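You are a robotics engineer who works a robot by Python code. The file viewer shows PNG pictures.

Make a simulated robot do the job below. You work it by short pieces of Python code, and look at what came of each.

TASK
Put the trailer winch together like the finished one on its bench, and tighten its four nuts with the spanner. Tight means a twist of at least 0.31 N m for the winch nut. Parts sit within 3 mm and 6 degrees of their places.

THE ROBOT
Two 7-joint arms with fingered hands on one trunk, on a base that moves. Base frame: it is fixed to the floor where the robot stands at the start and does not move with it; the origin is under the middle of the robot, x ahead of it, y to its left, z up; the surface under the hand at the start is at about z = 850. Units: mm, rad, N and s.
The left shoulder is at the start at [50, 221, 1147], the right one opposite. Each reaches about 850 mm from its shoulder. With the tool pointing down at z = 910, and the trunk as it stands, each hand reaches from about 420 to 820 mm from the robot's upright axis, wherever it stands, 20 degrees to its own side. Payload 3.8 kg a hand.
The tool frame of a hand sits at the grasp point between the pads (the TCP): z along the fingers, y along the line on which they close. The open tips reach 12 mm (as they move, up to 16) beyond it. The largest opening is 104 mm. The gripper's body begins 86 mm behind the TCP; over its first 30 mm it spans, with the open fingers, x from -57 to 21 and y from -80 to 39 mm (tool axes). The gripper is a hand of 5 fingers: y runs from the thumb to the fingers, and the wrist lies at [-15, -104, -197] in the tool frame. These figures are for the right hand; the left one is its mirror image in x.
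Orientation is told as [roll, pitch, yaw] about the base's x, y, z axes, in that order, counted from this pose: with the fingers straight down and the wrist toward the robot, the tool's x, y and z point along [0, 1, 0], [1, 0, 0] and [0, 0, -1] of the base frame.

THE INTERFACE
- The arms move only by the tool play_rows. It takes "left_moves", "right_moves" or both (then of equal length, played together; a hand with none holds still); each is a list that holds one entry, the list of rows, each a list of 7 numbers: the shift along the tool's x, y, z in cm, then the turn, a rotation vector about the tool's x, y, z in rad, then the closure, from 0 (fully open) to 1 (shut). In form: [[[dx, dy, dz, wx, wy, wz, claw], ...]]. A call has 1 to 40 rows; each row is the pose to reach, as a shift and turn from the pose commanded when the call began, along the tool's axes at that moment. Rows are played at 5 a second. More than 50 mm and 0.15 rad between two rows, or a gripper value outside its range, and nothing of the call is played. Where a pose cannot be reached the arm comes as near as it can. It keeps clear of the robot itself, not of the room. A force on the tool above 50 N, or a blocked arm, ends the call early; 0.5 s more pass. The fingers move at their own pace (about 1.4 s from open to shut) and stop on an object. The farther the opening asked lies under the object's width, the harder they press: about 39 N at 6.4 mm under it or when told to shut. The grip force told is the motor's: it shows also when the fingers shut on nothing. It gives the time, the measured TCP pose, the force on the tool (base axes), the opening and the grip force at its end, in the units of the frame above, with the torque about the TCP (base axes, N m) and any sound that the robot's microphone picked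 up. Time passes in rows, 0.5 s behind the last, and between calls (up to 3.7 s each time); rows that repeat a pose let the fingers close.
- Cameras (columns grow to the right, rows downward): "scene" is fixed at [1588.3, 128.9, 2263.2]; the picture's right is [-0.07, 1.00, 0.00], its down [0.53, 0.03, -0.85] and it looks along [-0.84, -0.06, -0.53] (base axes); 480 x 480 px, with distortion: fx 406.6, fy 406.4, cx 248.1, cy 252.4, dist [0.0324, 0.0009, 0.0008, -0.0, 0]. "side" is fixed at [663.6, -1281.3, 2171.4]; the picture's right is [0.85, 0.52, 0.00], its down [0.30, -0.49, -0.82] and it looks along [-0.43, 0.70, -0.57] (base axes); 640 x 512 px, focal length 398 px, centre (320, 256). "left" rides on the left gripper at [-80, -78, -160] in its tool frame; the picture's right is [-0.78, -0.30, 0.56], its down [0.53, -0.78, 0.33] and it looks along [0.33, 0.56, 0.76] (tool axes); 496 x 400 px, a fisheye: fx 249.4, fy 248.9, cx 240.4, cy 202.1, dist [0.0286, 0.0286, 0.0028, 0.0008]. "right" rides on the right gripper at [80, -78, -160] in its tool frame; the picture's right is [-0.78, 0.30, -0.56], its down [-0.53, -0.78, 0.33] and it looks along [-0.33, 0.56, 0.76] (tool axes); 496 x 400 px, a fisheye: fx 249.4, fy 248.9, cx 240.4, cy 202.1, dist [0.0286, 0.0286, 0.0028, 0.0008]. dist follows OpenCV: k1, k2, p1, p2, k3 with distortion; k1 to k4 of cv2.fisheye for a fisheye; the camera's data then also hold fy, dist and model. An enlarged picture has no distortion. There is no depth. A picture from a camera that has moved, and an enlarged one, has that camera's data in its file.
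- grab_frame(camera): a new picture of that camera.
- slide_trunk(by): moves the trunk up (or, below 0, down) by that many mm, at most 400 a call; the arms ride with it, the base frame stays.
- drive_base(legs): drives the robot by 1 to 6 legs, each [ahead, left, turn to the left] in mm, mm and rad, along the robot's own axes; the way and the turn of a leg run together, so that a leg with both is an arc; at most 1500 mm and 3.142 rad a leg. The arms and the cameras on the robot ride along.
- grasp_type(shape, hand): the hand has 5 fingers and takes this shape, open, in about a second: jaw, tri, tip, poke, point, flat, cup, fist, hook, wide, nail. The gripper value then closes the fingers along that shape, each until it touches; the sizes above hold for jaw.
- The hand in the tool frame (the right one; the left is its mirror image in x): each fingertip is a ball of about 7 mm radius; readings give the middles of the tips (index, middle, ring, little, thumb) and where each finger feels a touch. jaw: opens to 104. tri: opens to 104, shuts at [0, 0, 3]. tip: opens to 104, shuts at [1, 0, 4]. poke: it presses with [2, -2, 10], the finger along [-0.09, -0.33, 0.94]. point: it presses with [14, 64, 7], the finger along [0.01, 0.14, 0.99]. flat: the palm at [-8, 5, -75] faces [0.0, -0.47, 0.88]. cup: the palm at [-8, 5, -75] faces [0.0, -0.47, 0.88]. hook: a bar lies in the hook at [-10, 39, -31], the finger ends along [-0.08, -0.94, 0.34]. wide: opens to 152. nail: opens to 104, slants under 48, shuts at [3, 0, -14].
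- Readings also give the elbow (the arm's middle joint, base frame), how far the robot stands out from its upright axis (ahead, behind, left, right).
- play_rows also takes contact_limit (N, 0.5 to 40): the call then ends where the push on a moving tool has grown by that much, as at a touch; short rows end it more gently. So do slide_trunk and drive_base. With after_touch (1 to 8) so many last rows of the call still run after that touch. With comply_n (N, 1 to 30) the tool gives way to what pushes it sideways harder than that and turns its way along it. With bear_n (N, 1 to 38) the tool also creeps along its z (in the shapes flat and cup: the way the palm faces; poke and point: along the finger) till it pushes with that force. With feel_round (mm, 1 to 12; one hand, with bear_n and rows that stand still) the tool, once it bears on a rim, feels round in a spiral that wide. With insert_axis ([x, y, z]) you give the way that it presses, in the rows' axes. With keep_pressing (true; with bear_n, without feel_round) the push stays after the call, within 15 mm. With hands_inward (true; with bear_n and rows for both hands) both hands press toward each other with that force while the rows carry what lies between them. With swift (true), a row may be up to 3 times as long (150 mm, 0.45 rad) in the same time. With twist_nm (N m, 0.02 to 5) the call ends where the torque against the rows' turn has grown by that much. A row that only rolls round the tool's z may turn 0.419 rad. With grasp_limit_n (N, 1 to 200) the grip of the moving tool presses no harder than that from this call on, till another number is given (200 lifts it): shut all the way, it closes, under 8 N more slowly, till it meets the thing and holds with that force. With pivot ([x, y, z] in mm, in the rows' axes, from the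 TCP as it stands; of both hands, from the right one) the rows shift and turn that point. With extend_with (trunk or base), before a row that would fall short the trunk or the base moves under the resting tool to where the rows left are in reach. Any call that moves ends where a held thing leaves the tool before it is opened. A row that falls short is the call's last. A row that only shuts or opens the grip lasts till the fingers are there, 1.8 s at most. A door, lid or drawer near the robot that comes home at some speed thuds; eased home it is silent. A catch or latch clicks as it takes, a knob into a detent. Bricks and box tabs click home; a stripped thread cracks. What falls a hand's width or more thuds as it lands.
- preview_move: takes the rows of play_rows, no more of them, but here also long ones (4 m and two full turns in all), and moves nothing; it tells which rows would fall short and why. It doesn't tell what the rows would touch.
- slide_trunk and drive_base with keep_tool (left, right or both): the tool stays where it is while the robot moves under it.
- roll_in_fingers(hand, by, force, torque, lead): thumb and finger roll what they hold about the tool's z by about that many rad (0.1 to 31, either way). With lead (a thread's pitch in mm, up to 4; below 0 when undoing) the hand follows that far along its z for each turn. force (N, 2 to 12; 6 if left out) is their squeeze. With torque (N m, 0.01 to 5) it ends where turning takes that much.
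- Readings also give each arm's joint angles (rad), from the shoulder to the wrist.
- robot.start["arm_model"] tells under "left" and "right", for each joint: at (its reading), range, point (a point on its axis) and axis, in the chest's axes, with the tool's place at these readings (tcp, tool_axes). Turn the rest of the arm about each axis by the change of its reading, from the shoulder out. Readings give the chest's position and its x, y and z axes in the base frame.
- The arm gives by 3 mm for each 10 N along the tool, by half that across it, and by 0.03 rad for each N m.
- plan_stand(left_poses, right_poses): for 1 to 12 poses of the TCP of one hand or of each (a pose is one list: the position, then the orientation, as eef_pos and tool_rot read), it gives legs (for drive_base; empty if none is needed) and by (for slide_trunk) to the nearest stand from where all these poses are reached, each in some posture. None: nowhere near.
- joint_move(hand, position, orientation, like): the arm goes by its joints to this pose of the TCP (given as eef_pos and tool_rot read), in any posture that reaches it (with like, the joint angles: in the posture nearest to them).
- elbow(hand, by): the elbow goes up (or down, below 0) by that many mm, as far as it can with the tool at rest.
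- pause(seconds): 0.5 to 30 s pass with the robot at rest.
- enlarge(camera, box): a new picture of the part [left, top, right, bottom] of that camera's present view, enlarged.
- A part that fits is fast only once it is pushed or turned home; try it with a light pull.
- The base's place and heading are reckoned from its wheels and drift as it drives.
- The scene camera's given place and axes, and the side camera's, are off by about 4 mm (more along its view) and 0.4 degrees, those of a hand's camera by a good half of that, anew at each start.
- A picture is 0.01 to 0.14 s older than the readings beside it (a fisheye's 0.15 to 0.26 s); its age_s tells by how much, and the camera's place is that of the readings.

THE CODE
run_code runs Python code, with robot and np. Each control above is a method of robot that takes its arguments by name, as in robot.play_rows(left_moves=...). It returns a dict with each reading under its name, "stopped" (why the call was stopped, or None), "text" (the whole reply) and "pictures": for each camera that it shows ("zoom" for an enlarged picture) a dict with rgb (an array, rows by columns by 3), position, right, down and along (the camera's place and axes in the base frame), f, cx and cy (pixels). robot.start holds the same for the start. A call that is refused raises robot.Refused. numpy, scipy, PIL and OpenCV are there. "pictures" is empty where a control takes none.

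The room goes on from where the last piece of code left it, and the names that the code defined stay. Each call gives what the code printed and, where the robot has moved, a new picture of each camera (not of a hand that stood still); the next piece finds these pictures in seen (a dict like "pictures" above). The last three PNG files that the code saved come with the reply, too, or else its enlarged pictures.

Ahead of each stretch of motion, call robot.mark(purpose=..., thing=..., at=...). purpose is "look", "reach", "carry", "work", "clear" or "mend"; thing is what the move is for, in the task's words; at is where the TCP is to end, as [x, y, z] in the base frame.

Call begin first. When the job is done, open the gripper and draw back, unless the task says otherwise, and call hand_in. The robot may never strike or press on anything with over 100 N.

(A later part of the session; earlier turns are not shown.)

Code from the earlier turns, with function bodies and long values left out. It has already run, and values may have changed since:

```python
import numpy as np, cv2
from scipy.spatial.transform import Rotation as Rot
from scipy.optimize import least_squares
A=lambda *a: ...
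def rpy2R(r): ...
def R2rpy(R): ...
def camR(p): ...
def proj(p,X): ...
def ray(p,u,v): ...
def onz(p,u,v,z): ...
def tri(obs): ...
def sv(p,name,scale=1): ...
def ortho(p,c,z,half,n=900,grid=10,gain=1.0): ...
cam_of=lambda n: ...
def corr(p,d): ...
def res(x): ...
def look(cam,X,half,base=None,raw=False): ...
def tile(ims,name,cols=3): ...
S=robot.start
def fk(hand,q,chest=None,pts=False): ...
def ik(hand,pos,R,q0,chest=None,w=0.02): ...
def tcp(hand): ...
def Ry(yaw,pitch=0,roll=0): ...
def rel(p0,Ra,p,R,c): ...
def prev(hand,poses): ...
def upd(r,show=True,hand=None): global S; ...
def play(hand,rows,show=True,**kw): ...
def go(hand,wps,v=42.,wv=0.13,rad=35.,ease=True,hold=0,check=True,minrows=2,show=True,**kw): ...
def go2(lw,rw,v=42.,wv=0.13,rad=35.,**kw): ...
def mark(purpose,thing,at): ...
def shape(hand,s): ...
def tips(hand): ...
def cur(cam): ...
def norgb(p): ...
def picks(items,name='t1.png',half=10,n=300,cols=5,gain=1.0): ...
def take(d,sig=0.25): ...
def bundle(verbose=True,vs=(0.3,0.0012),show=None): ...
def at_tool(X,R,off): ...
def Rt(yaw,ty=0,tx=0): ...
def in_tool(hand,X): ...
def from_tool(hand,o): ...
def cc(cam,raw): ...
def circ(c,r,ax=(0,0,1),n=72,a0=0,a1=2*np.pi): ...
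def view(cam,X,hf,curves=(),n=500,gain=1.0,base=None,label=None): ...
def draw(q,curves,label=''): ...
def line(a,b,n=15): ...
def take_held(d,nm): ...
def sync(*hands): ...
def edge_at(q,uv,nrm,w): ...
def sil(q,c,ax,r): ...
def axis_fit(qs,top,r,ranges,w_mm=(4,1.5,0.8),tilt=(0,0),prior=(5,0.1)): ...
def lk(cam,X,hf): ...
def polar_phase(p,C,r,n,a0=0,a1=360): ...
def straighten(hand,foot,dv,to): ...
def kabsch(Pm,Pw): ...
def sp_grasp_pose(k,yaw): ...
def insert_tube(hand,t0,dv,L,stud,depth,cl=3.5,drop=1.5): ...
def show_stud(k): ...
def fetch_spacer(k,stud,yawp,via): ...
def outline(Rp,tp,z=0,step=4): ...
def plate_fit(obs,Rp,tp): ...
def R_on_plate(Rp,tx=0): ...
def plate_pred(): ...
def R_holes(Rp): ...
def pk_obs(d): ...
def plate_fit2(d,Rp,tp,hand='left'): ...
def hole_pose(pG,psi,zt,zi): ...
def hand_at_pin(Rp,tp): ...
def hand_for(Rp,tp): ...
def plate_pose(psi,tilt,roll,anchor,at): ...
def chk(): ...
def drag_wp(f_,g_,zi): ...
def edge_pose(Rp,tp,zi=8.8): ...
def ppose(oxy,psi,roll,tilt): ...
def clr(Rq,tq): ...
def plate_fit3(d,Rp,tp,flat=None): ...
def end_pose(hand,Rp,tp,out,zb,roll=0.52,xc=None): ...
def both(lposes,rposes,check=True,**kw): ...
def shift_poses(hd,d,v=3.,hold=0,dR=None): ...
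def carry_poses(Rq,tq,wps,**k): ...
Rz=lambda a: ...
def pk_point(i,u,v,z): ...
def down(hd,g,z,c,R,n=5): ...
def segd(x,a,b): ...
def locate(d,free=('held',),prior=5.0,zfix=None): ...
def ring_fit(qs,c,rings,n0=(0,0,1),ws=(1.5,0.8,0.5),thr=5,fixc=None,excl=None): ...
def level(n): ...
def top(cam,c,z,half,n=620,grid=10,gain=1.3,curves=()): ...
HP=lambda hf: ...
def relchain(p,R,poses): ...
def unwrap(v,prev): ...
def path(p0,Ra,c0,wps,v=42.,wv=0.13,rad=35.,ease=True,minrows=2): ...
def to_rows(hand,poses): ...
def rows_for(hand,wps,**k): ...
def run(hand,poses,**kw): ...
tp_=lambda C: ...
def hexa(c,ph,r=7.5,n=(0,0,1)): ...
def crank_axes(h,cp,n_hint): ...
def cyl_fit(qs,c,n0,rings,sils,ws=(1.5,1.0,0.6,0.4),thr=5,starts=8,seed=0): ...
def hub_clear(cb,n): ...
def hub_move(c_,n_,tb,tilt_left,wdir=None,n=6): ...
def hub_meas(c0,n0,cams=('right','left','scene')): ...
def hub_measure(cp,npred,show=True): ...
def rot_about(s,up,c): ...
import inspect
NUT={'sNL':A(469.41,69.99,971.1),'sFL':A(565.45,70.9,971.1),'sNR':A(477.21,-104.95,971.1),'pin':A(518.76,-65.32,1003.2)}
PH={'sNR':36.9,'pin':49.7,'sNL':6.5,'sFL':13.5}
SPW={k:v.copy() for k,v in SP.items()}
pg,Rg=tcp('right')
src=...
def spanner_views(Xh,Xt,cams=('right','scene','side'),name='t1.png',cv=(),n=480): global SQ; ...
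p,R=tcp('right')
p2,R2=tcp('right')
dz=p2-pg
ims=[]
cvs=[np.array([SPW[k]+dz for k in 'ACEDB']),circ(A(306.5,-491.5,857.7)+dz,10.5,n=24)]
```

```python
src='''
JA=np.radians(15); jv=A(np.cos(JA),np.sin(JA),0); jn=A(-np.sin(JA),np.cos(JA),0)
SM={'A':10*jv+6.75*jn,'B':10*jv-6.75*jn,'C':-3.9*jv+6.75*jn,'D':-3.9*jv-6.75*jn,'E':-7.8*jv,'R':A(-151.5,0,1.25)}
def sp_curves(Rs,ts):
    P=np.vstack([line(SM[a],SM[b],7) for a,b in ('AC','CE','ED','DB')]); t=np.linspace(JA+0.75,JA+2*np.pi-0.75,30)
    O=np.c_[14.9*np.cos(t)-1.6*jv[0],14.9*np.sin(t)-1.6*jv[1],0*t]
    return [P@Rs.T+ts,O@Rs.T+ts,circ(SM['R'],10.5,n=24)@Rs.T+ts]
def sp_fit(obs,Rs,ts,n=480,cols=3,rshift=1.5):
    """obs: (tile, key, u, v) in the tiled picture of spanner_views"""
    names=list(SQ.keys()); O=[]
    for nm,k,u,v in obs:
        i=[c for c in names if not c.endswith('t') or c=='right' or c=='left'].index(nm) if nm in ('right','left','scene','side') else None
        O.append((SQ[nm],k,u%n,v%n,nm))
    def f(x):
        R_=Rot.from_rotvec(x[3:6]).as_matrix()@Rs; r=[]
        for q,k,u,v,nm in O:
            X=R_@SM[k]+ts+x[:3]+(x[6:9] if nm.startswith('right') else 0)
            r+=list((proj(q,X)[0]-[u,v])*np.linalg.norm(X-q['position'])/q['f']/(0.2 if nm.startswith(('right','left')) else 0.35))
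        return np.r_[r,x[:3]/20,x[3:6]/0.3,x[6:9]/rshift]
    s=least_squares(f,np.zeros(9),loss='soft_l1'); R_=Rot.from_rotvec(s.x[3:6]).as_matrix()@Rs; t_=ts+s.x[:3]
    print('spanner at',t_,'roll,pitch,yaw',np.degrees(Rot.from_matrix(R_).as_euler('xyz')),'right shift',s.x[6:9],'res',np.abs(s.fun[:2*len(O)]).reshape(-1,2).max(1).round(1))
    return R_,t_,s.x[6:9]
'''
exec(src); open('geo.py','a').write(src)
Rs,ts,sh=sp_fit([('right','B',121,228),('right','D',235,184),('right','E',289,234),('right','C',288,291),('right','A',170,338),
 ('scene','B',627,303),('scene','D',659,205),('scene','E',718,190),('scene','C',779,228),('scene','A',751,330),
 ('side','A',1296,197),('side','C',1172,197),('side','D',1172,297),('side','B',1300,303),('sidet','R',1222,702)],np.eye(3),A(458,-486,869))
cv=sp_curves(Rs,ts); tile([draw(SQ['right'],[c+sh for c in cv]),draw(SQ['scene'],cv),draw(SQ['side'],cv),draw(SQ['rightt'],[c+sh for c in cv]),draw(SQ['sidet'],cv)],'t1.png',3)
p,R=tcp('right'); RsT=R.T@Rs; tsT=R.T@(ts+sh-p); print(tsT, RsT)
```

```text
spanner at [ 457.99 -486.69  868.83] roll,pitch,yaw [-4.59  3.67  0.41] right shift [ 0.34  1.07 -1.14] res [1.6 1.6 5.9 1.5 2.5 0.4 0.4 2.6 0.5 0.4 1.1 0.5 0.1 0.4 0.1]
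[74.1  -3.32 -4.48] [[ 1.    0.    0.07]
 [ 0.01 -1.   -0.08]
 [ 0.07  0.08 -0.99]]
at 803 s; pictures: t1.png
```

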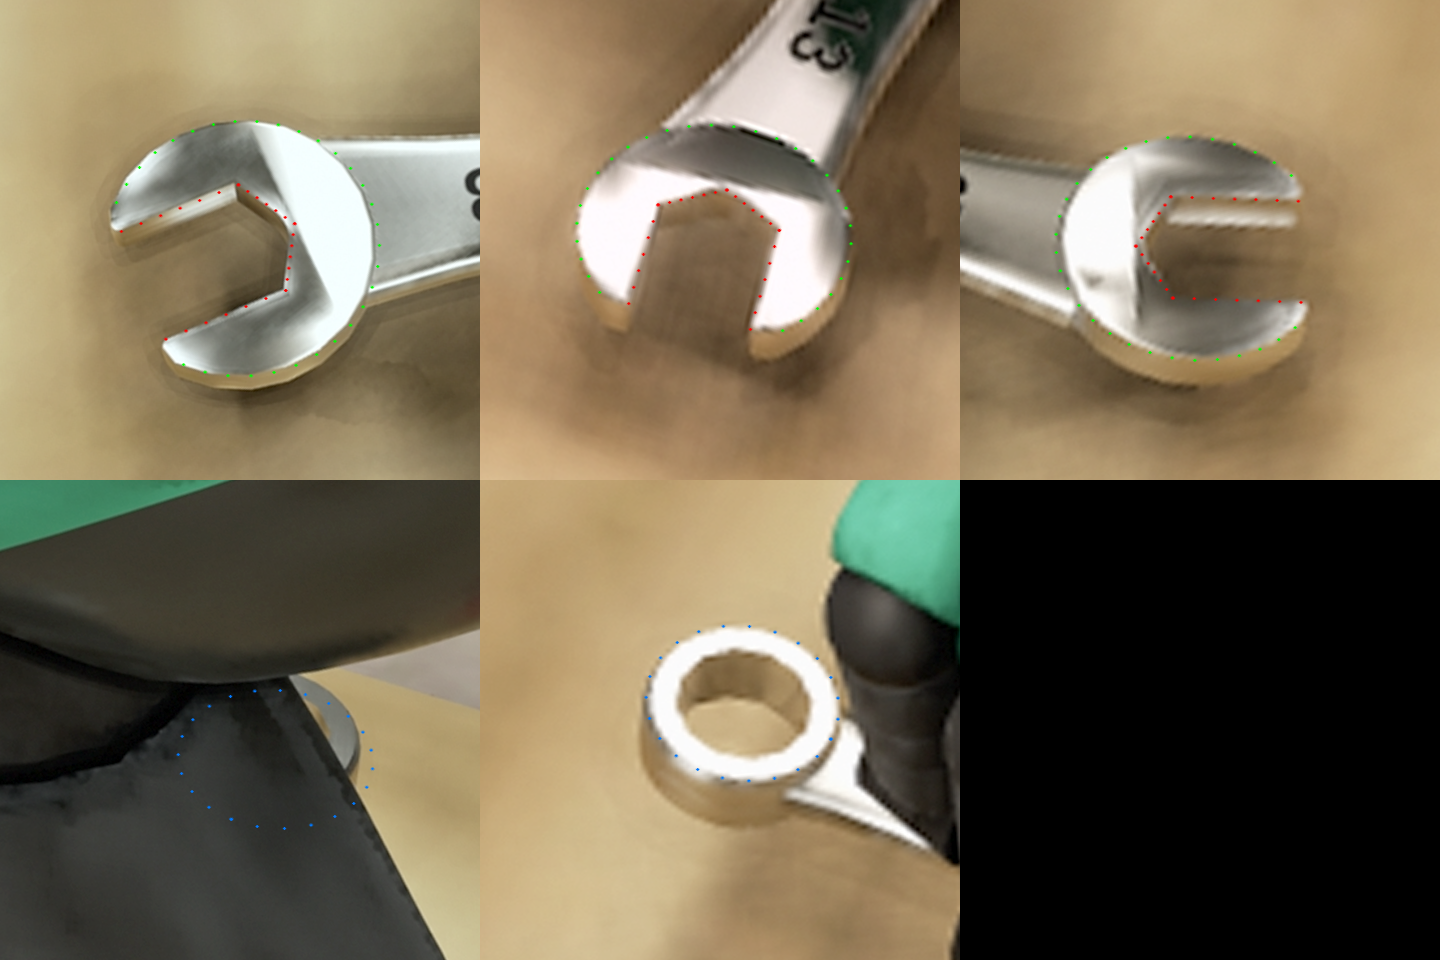

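```python
src='''
def sp_target(nut,jdeg,tilt=4.0,back=0.0,top=None,lat=0.0):
    a=np.radians(jdeg); Rj=Rot.from_euler('ZY',[a,np.radians(tilt)]).as_matrix(); Rs=Rj@Rot.from_euler('z',-JA).as_matrix()
    ts=A(nut[0],nut[1],nut[2]-0.5 if top is None else top)-back*A(np.cos(a),np.sin(a),0)+lat*A(-np.sin(a),np.cos(a),0)
    return Rs,ts
def hand_for(Rs,ts):
    R=Rs@RsT.T; return ts-R@tsT,R
def sp_now():
    p,R=tcp('right'); return R@RsT,p+R@tsT
'''
exec(src); open('geo.py','a').write(src)
Rs1,ts1=sp_target(NUT['sNR'],PH['sNR'],4,24,top=971.3); p1,R1=hand_for(Rs1,ts1); print(p1,R2rpy(R1))
p,R=tcp('right')
mark('carry','spanner',p1)
r=go('right',[(A(378,-470,960),R,None),(p1+[-14,-40,22],R1,None),(p1+[-3,-3,7],R1,None),(p1,R1,None)],v=28,wv=0.08,rad=[60,25,4],hold=1)
print(S['right_fingertips'])
Rs,ts=sp_now()
spanner_views((ts+NUT['sNR'])/2,ts+Rs@SM['R'],cams=('right','left','scene','side'),cv=sp_curves(Rs,ts)+[hexa(NUT['sNR']-[0,0,0.6],np.radians(PH['sNR']))] if False else sp_curves(Rs,ts),n=440)
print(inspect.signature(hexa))
```

```text
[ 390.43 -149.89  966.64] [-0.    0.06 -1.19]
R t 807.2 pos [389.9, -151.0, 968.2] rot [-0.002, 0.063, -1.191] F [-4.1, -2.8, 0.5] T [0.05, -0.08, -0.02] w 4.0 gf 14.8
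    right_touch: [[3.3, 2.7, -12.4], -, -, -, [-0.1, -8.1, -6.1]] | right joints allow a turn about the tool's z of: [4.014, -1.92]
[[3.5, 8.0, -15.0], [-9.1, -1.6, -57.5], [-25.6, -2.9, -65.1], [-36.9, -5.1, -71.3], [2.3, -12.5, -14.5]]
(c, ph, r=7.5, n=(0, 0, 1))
at 807 s; pictures: scene, right, side, t1.png
```

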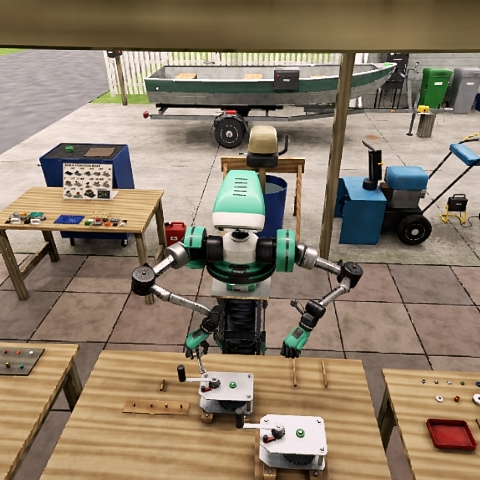

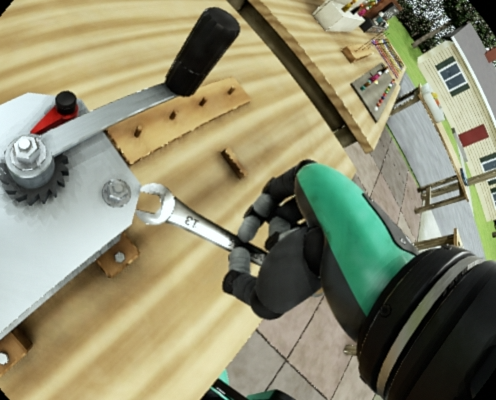

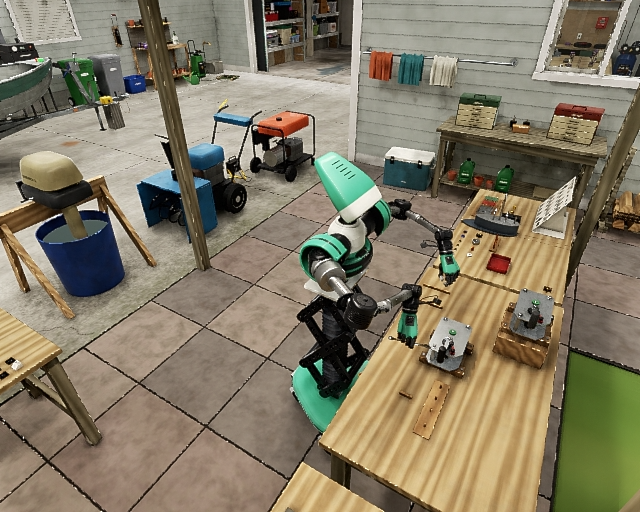

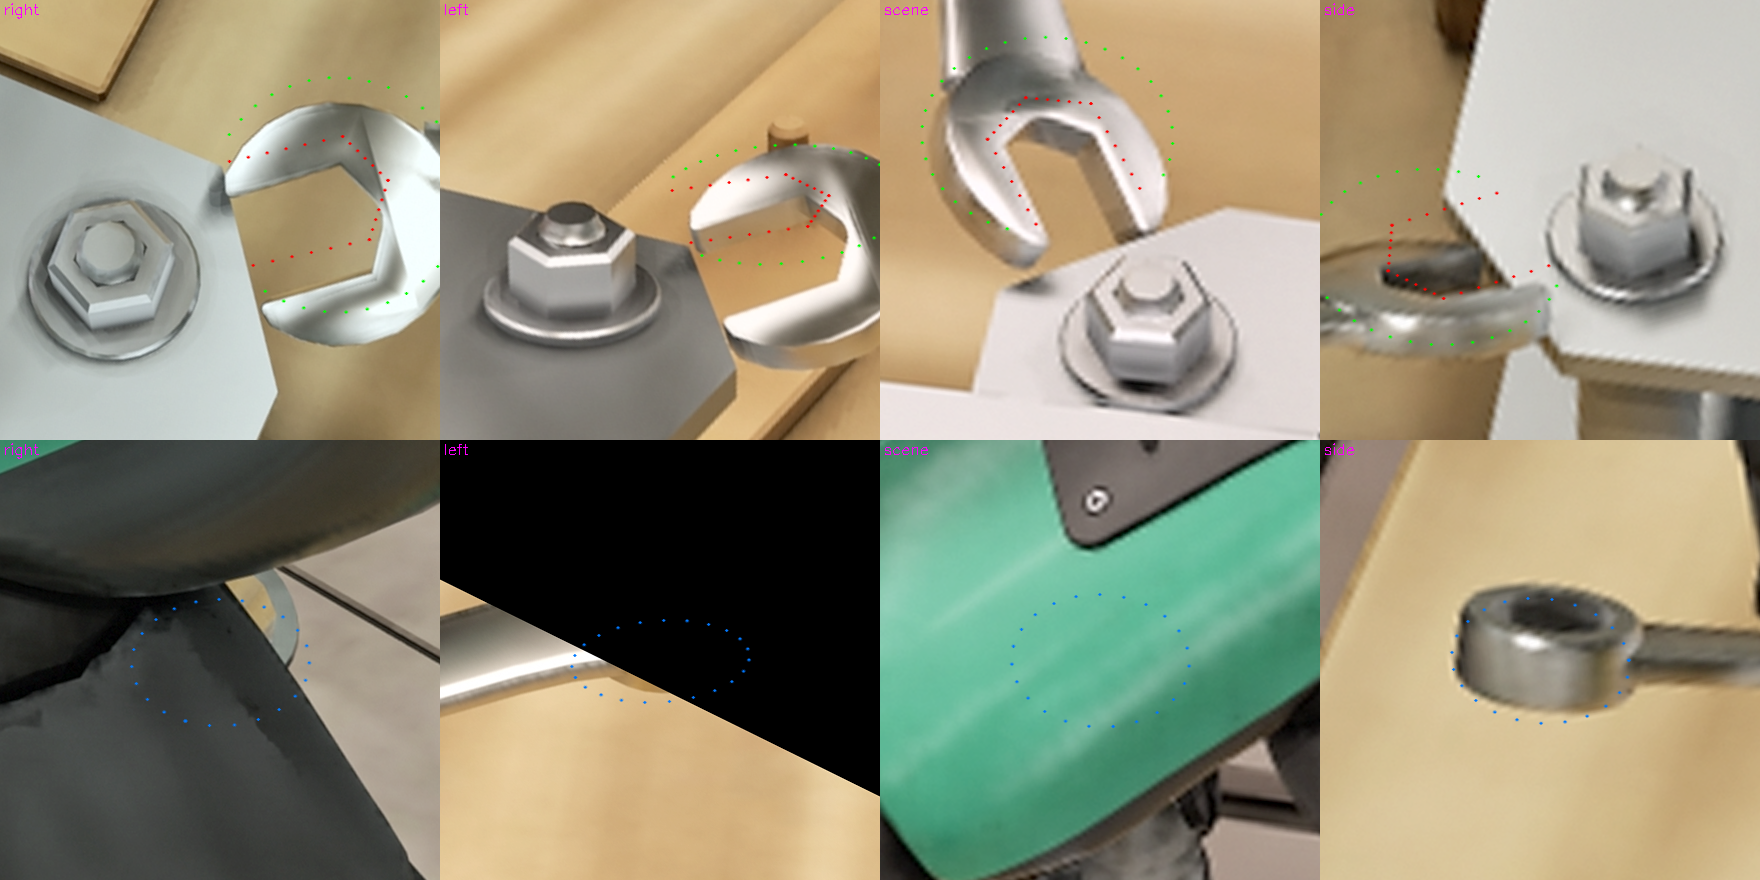

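```python
p,R=tcp('right'); a=np.radians(PH['sNR']); jd=A(np.cos(a),np.sin(a),0)
mark('mend','spanner',p-5*jd)
r=go('right',[(p-5*jd,None,None)],v=3,hold=2); print(S['right_fingertips'])
Rs,ts=sp_now(); ts=ts+[0,0,-5]
spanner_views(ts,ts+Rs@SM['R']+[0,0,5],cams=('right','left','scene','side'),n=440)
p,R=tcp('right'); ims=[]
for c in ['right','left','scene','side']:
    im,q=view(c,p+R@A(3,-2,-10),24,[],n=440,gain=1.4); ims.append(im)
tile(ims,'t2.png',4)
```

```text
R t 808.6 pos [389.5, -154.7, 969.1] rot [-0.001, 0.065, -1.186] F [0.4, 0.2, -1.8] T [0.01, -0.01, -0.01] w 3.7 gf 14.8
    left_mean force: [0.5, -0.17, -0.15] | right_mean force: [-0.19, 0.24, -0.56] | right_touch: [[3.0, 3.8, -12.6], -, -, -, [1.6, -7.5, -6.0]] | right joints allow a turn about the tool's z of: [4.014, -1.92]
[[3.0, 8.0, -13.8], [-9.1, -1.6, -57.5], [-25.6, -2.9, -65.1], [-36.9, -5.1, -71.3], [2.3, -12.5, -14.5]]
at 809 s; pictures: scene, side, t1.png, t2.png
```

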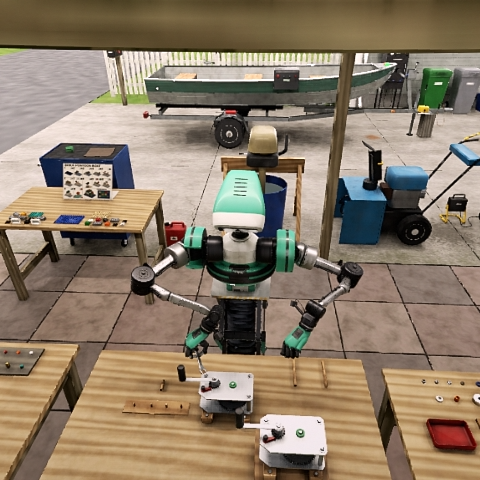

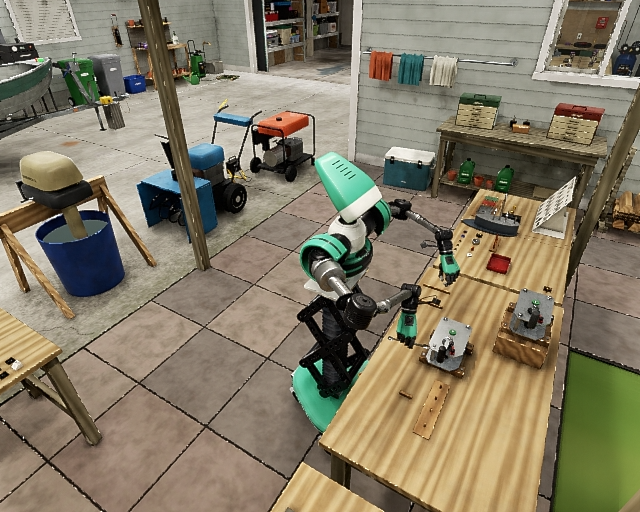

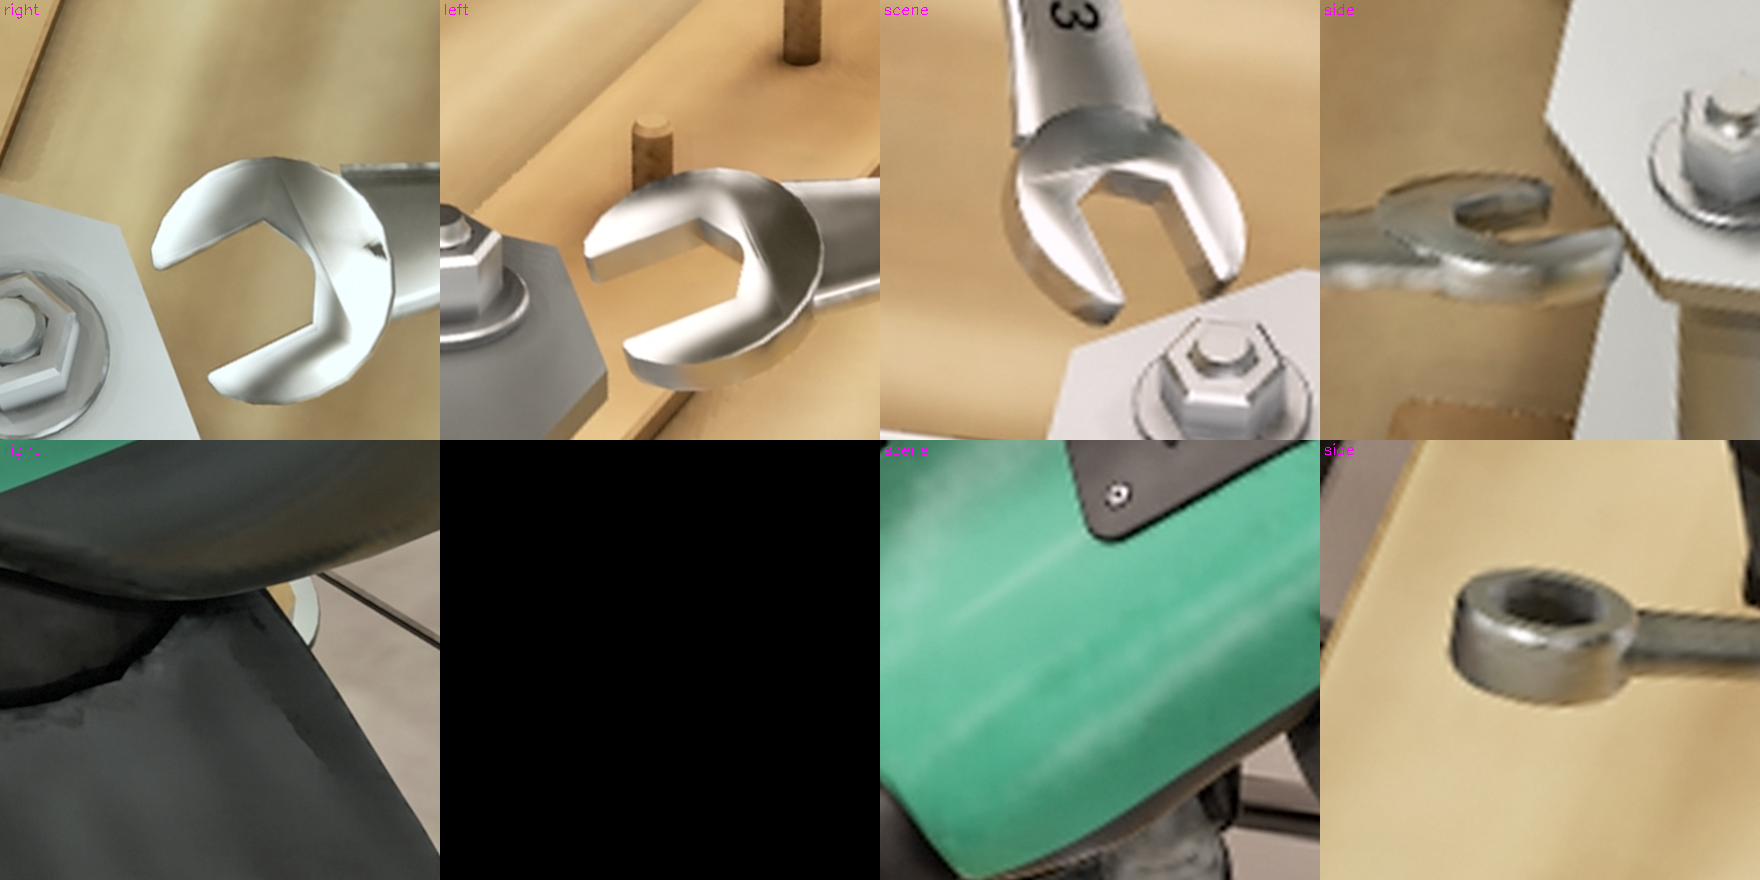

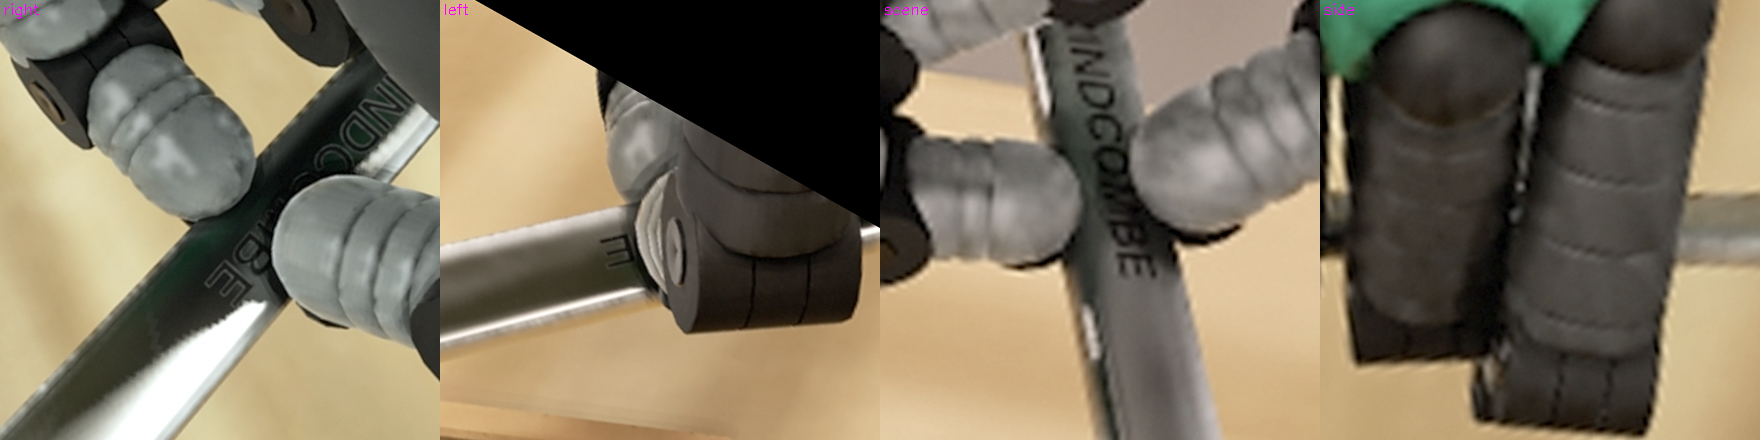

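```python
SM['E']=-7.3*jv+1.0*jn
Rs0=Rs@Rot.from_euler('x',-0.4).as_matrix()
Rs,ts,sh=sp_fit([('right','B',159,268),('right','D',264,219),('right','C',313,322),('right','A',216,369),
 ('left','B',592,259),('left','D',698,219),('left','C',738,295),('left','A',631,338),
 ('scene','B',1123,303),('scene','D',1078,202),('scene','C',1170,176),('scene','A',1217,280),('sidet','R',1548,604)],Rs0,ts,n=440,rshift=1.5)
cv=sp_curves(Rs,ts); tile([draw(SQ['right'],[c+sh for c in cv]),draw(SQ['left'],cv),draw(SQ['scene'],cv),draw(SQ['side'],cv),draw(SQ['rightt'],[c+sh for c in cv]),draw(SQ['sidet'],cv)],'t1.png',3)
p,R=tcp('right'); RsT=R.T@Rs; tsT=R.T@(ts+sh-p); print(tsT, RsT, 'shank top at pinch',R.T@(ts+sh+Rs@A(-71,0,0)-p))
```

```text
spanner at [ 452.1  -121.11  964.79] roll,pitch,yaw [-19.91  12.35  25.28] right shift [-1.36  1.45 -0.96] res [1.3 0.9 2.2 2.7 1.8 0.6 0.4 2.4 1.8 1.8 1.6 2.1 1.7]
[69.92 -9.13  5.8 ] [[ 0.98 -0.13  0.18]
 [-0.04 -0.91 -0.41]
 [ 0.22  0.39 -0.89]] shank top at pinch [ 0.65 -6.21 -9.54]
at 809 s; pictures: t1.png
```

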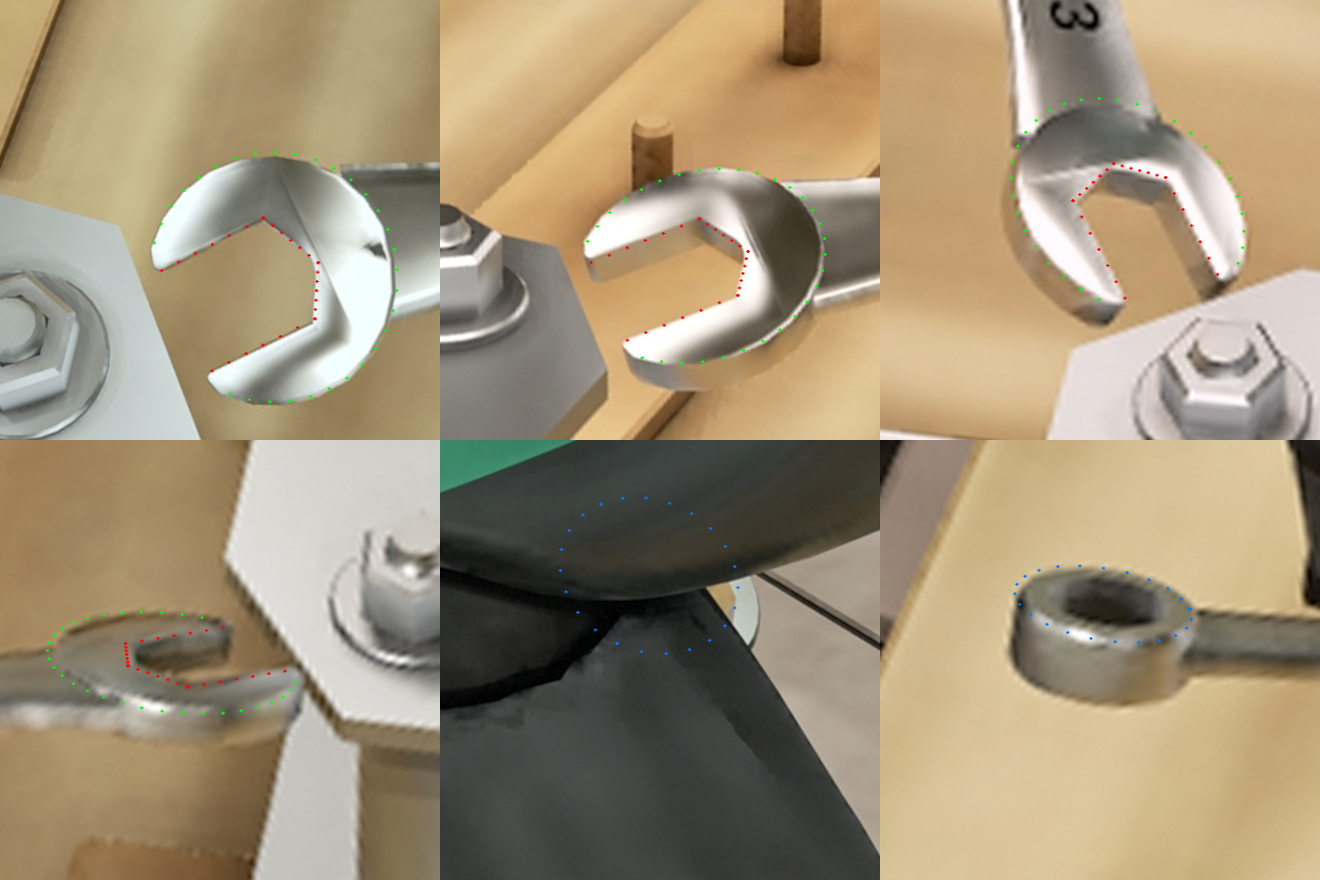

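```python
src='''
def sp_views(nut,Xc,cams=('right','left','scene','side'),hf=28,n=460,name='t1.png',cv=True):
    global SQ
    SQ={}; ims=[]; Rs,ts=sp_now()
    for c in cams:
        try: im,q=view(c,Xc,hf,(sp_curves(Rs,ts)[:1]+[circ(nut+[0,0,2.6],3,n=12)]) if cv else [],n=n,gain=1.3); SQ[c]=q
        except Exception as e: im=np.zeros((n,n,3),np.uint8)
        ims.append(im)
    tile(ims,name,len(cams))
def sp_fit2(obs,nut,n=460,store=True,show=True):
    """obs: {cam:{key:(u,v)}}, key N = stud top. Each view is pinned on the stud; the shank passes through the pinch."""
    global RsT,tsT
    Rs,ts=sp_now(); p,R=tcp('right'); N=nut+[0,0,2.6]; O=[]; off_={}
    tp=[A(t) for t in S['right_touch'] if t is not None and not isinstance(t,str)]
    pin=A(2.5,(S['right_fingertips'][0][1]+S['right_fingertips'][4][1])/2,-9.2)
    for c,d in obs.items():
        q=SQ[c]; o=(A(d['N'])%n-proj(q,N)[0]) if 'N' in d else np.zeros(2); off_[c]=o
        O+=[(q,k,A(uv)%n-o,c) for k,uv in d.items() if k!='N']
    def f(x):
        R_=Rot.from_rotvec(x[3:6]).as_matrix()@Rs; t_=ts+x[:3]; r=[]
        for q,k,uv,c in O:
            X=R_@SM[k]+t_; r+=list((proj(q,X)[0]-uv)*np.linalg.norm(X-q['position'])/q['f']/(0.2 if c in('right','left') else 0.3))
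        l=R_.T@(p+R@pin-t_)
        return np.r_[r,l[1]/1.2,(l[2]+2.75)/1.2,x[:3]/20,x[3:6]/0.2]
    s=least_squares(f,np.zeros(6),loss='soft_l1'); R_=Rot.from_rotvec(s.x[3:6]).as_matrix()@Rs; t_=ts+s.x[:3]
    Rj=R_@Rot.from_euler('z',JA).as_matrix(); e=np.degrees(Rot.from_matrix(Rj).as_euler('ZYX')); a=np.radians(e[0]); d=t_-nut
    print('jaw dir,tilt,roll',e,'| along %.1f across %.1f top above nut top %.1f'%(d@A(np.cos(a),np.sin(a),0),d@A(-np.sin(a),np.cos(a),0),d[2]),'res',np.abs(s.fun[:2*len(O)]).reshape(-1,2).max(1).round(1),'pinch at',(R_.T@(p+R@pin-t_)).round(1))
    if store: RsT=R.T@R_; tsT=R.T@(t_-p)
    if show:
        ims=[]
        for c in obs:
            q=dict(SQ[c]); q['cx']+=off_[c][0]; q['cy']+=off_[c][1]; ims.append(draw(q,sp_curves(R_,t_)[:2],c))
        tile(ims,'t2.png',len(ims))
    return R_,t_
'''
exec(src); open('geo.py','a').write(src)
Rs,ts=sp_now(); sp_views(NUT['sNR'],(ts+NUT['sNR'])/2,cv=False)
```

```text
at 809 s; pictures: t1.png
```

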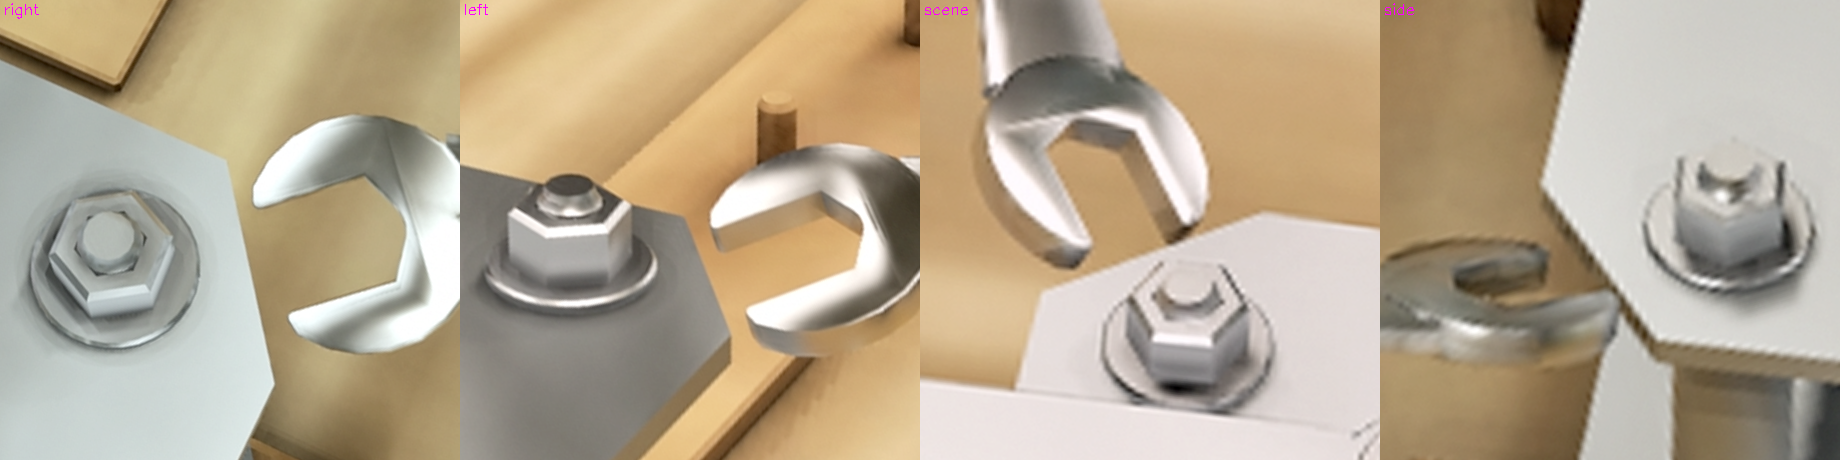

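```python
Rs,ts=sp_fit2({'right':{'N':(108,236),'B':(259,207),'D':(363,175),'C':(397,282),'A':(296,311)},
 'left':{'N':(570,185),'B':(717,229),'D':(823,192),'C':(857,267),'A':(753,305)},
 'scene':{'N':(1188,281),'B':(1090,246),'D':(1044,150),'C':(1135,131),'A':(1182,224)}},NUT['sNR'])
print(tsT,RsT)
def pv(poses):
    rows=to_rows('right',poses); t=robot.preview_move(right_moves=[rows])['text']; return t.split('\n')[0][:330]
for k,j,tilt in [('sNR',36.9,5),('pin',49.7,4),('sNL',66.5,8),('sNL',6.5,5),('sFL',133.5,7),('sFL',73.5,16)]:
    ps=[]
    for dj,b in [(0,24),(0,0),(-20,0),(-40,0)]:
        p1,R1=hand_for(*sp_target(NUT[k],j+dj,tilt,b)); ps.append((p1,R1,1.0))
    print(k,j,ps[1][0],R2rpy(ps[1][1]),pv(ps))
```

```text
jaw dir,tilt,roll [ 38.89  17.42 -17.2 ] | along -29.3 across 2.9 top above nut top -6.8 res [1.1 0.3 1.9 3.6 1.6 0.3 0.1 1.7 1.4 1.  1.8 1.2] pinch at [-70.2  -2.6  -2.2]
[71.12 -7.15  5.19] [[ 0.98 -0.11  0.19]
 [-0.02 -0.91 -0.42]
 [ 0.22  0.41 -0.89]]
sNR 36.9 [ 411.23 -132.34  964.87] [ 0.12  0.41 -1.25] every row is in reach
pin 49.7 [ 460.56 -106.56  995.76] [ 0.13  0.42 -1.02] every row is in reach
sNL 66.5 [425.49  13.4  968.5 ] [ 0.06  0.39 -0.76] every row is in reach
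sNL 6.5 [398.64  79.75 964.87] [ 0.12  0.41 -1.78] every row is in reach
sFL 133.5 [600.35   8.39 967.29] [0.08 0.4  0.42] right hand would fall short: row 1 (row 1: joint 7 at its end (1 is at the shoulder); short by 4.0 mm and 0.017 rad; another posture of the arm reaches the last pose; with extend_with the robot looks for a place from which the rows are in reach)
sFL 73.5 [528.86   9.74 978.18] [-0.08  0.34 -0.68] every row is in reach
at 809 s; pictures: scene, side, t2.png
```

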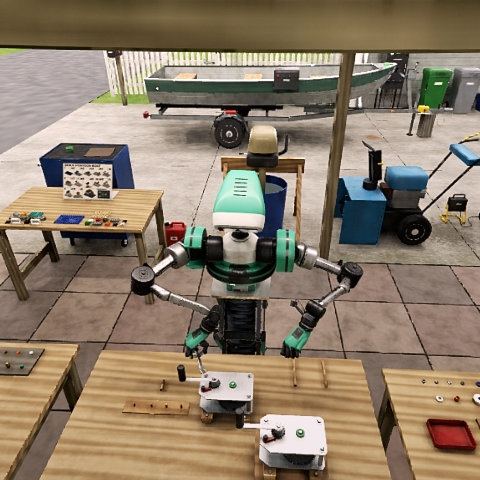

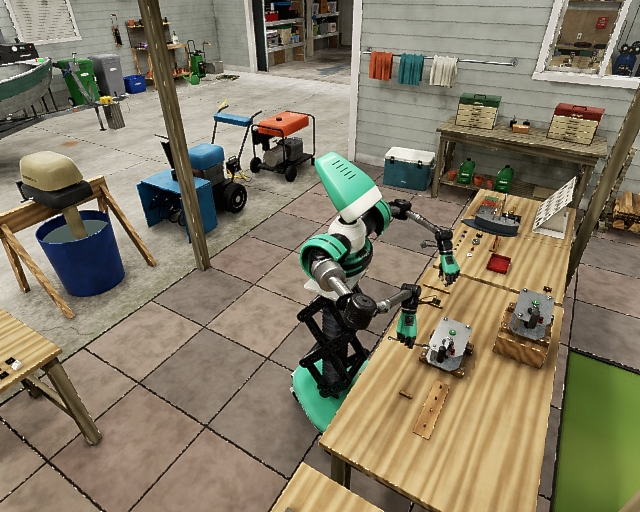

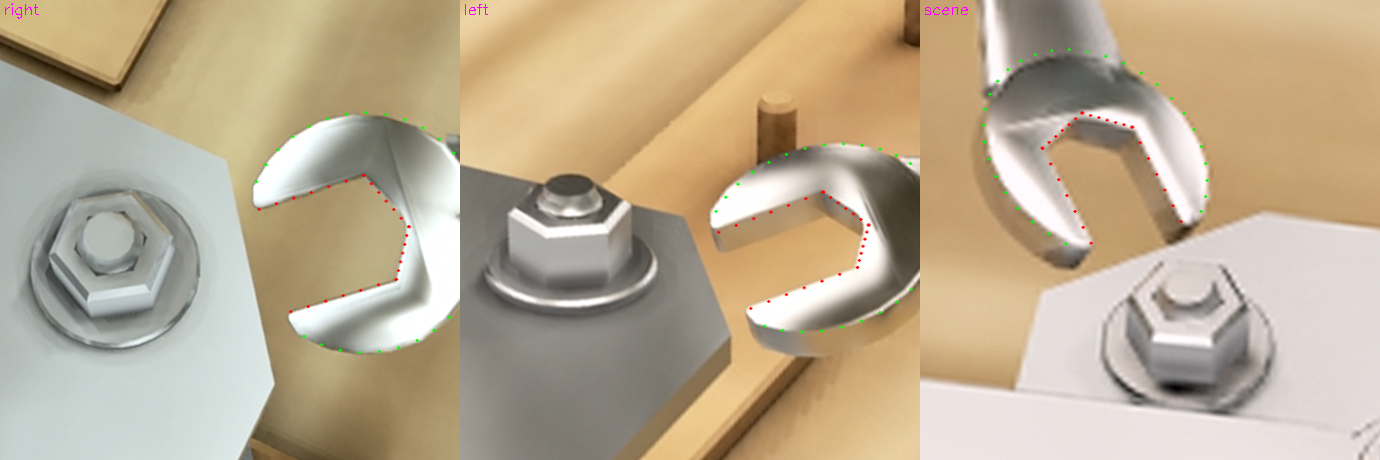

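```python
p,R=tcp('right'); Rs0,ts0=sp_now()
def sp_path(wps,v=20,wv=0.08,rad=8,hold=1):
    Rs0,ts0=sp_now(); ps=path(ts0,Rs0,1.0,[(t,R_,1.0) for R_,t in wps],v=v,wv=wv,rad=rad)
    out=[hand_for(R_,t)+(1.0,) for t,R_,_ in ps]; return out+[out[-1]]*hold
ps=sp_path([sp_target(NUT['sNR'],PH['sNR'],8,30,top=973),sp_target(NUT['sNR'],PH['sNR'],5,23,top=971.5)],v=5,wv=0.07,rad=3)
mark('reach','near-right nut',ps[-1][0])
r=run('right',ps); print(S['right_fingertips'])
Rs,ts=sp_now(); sp_views(NUT['sNR'],(ts+NUT['sNR'])/2)
```

```text
R t 810.9 pos [391.0, -146.1, 963.5] rot [0.113, 0.412, -1.257] F [-0.4, -0.6, -1.2] T [-0.01, -0.03, 0.01] w 2.9 gf 15.1
    right_touch: [[3.0, 4.4, -11.6], -, -, -, [0.5, -7.9, -5.8]] | right joints allow a turn about the tool's z of: [4.189, -1.745]
[[4.2, 8.3, -12.7], [-9.1, -1.6, -57.5], [-25.6, -2.9, -65.1], [-36.9, -5.1, -71.3], [1.4, -12.3, -13.9]]
at 811 s; pictures: scene, right, side, t1.png
```

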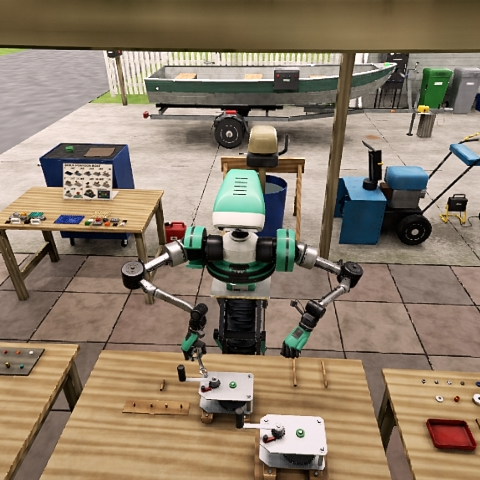

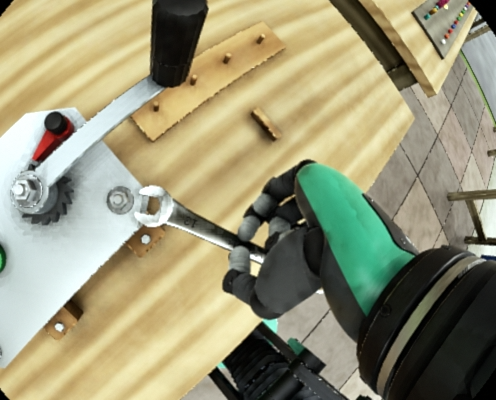

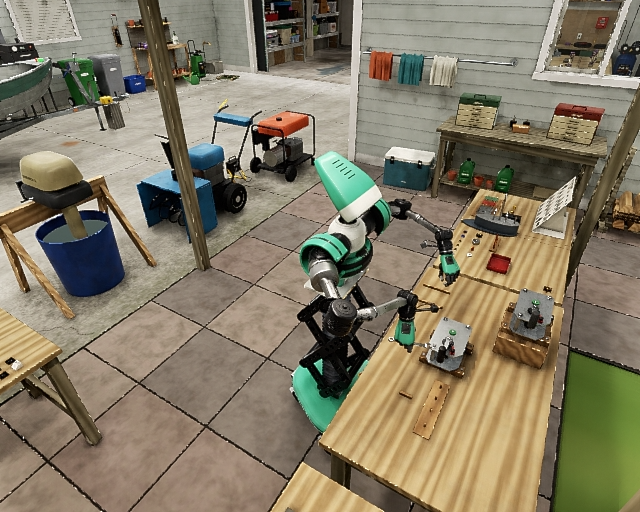

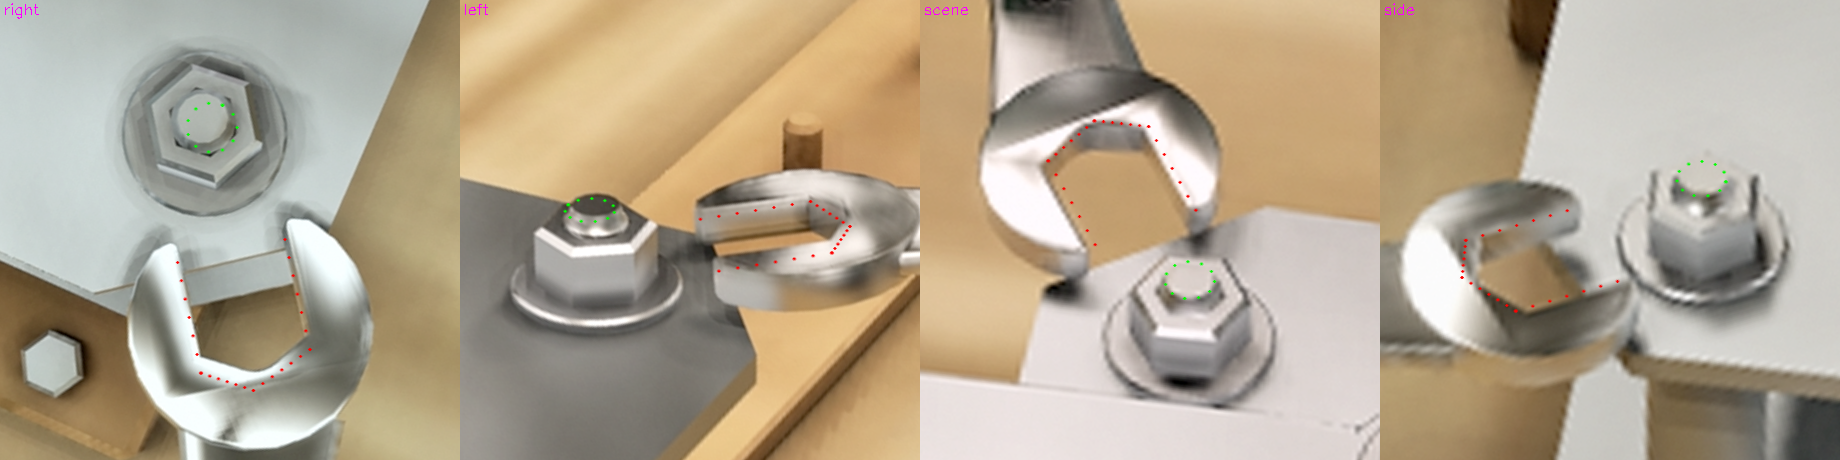

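```python
Rs,ts=sp_fit2({'right':{'N':(203,118),'B':(287,224),'D':(306,333),'C':(200,356),'A':(177,247)},
 'left':{'N':(596,206),'B':(700,208),'D':(808,199),'A':(717,260)},
 'scene':{'N':(1188,279),'B':(1085,247),'D':(1044,165),'C':(1143,131),'A':(1192,215)},
 'side':{'N':(1701,178),'B':(1623,281),'D':(1524,314),'C':(1478,234),'A':(1572,206)}},NUT['sNR'])
print(tsT,RsT)
```

```text
jaw dir,tilt,roll [36.34  4.24  1.36] | along -23.8 across -0.3 top above nut top -1.9 res [2.5 0.8 1.1 1.3 1.  3.  0.5 1.2 1.  0.4 1.2 1.1 0.3 2.6 1.6] pinch at [-71.1  -2.6  -1.8]
[72.13 -6.61  4.79] [[ 0.98 -0.1   0.18]
 [-0.02 -0.92 -0.4 ]
 [ 0.21  0.39 -0.9 ]]
at 811 s; pictures: t2.png
```

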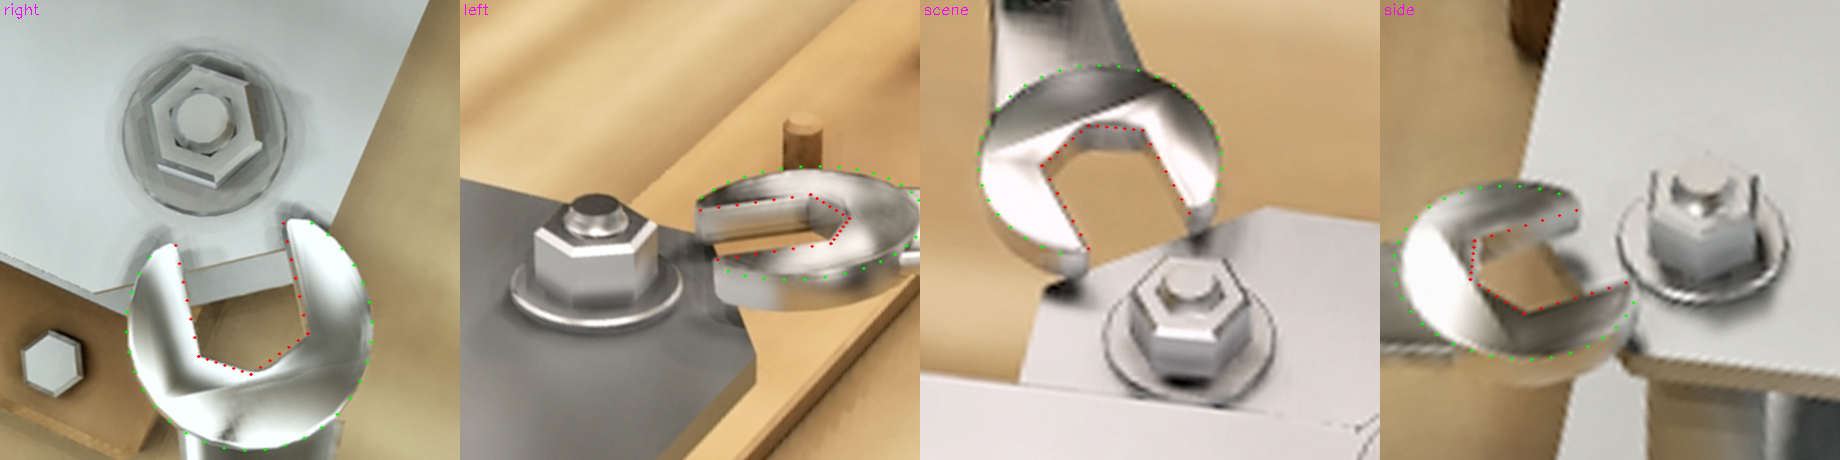

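```python
k='sNR'
ps=sp_path([sp_target(NUT[k],PH[k],4.2,21,top=970.7),sp_target(NUT[k],PH[k],4.2,-0.3,top=970.6)],v=3.5,wv=0.03,rad=1.5,hold=0)
mark('reach','near-right nut',ps[-1][0])
r=run('right',ps,contact_limit=3); print(S['right_fingertips'])
Rs,ts=sp_now(); print(ts-NUT[k]); sp_views(NUT[k],NUT[k],hf=22,cv=False)
```

```text
R t 812.7 pos [400.9, -137.8, 965.9] rot [0.125, 0.391, -1.239] F [-1.7, -1.1, -1.5] T [0.0, 0.02, -0.04] w 3.0 gf 15.5
STOPPED: stopped in row 6 (right hand): the force on the tool changed by as much as was asked; the commanded pose now lies on the row's line, as far along as the tool got
    right_touch: [[3.2, 4.8, -11.1], -, -, -, [0.1, -8.1, -6.6]] | right joints allow a turn about the tool's z of: [4.189, -1.745] | stopped in row 6 (right hand): the force on the tool changed by as much as was asked; the commanded pose now lies on the row's line, as far along as the tool got
[[2.5, 9.4, -13.2], [-9.1, -1.6, -57.5], [-25.6, -2.9, -65.1], [-36.9, -5.1, -71.3], [1.4, -12.3, -13.9]]
[-9.55 -5.09  1.24]
at 813 s; pictures: scene, right, side, t1.png
```

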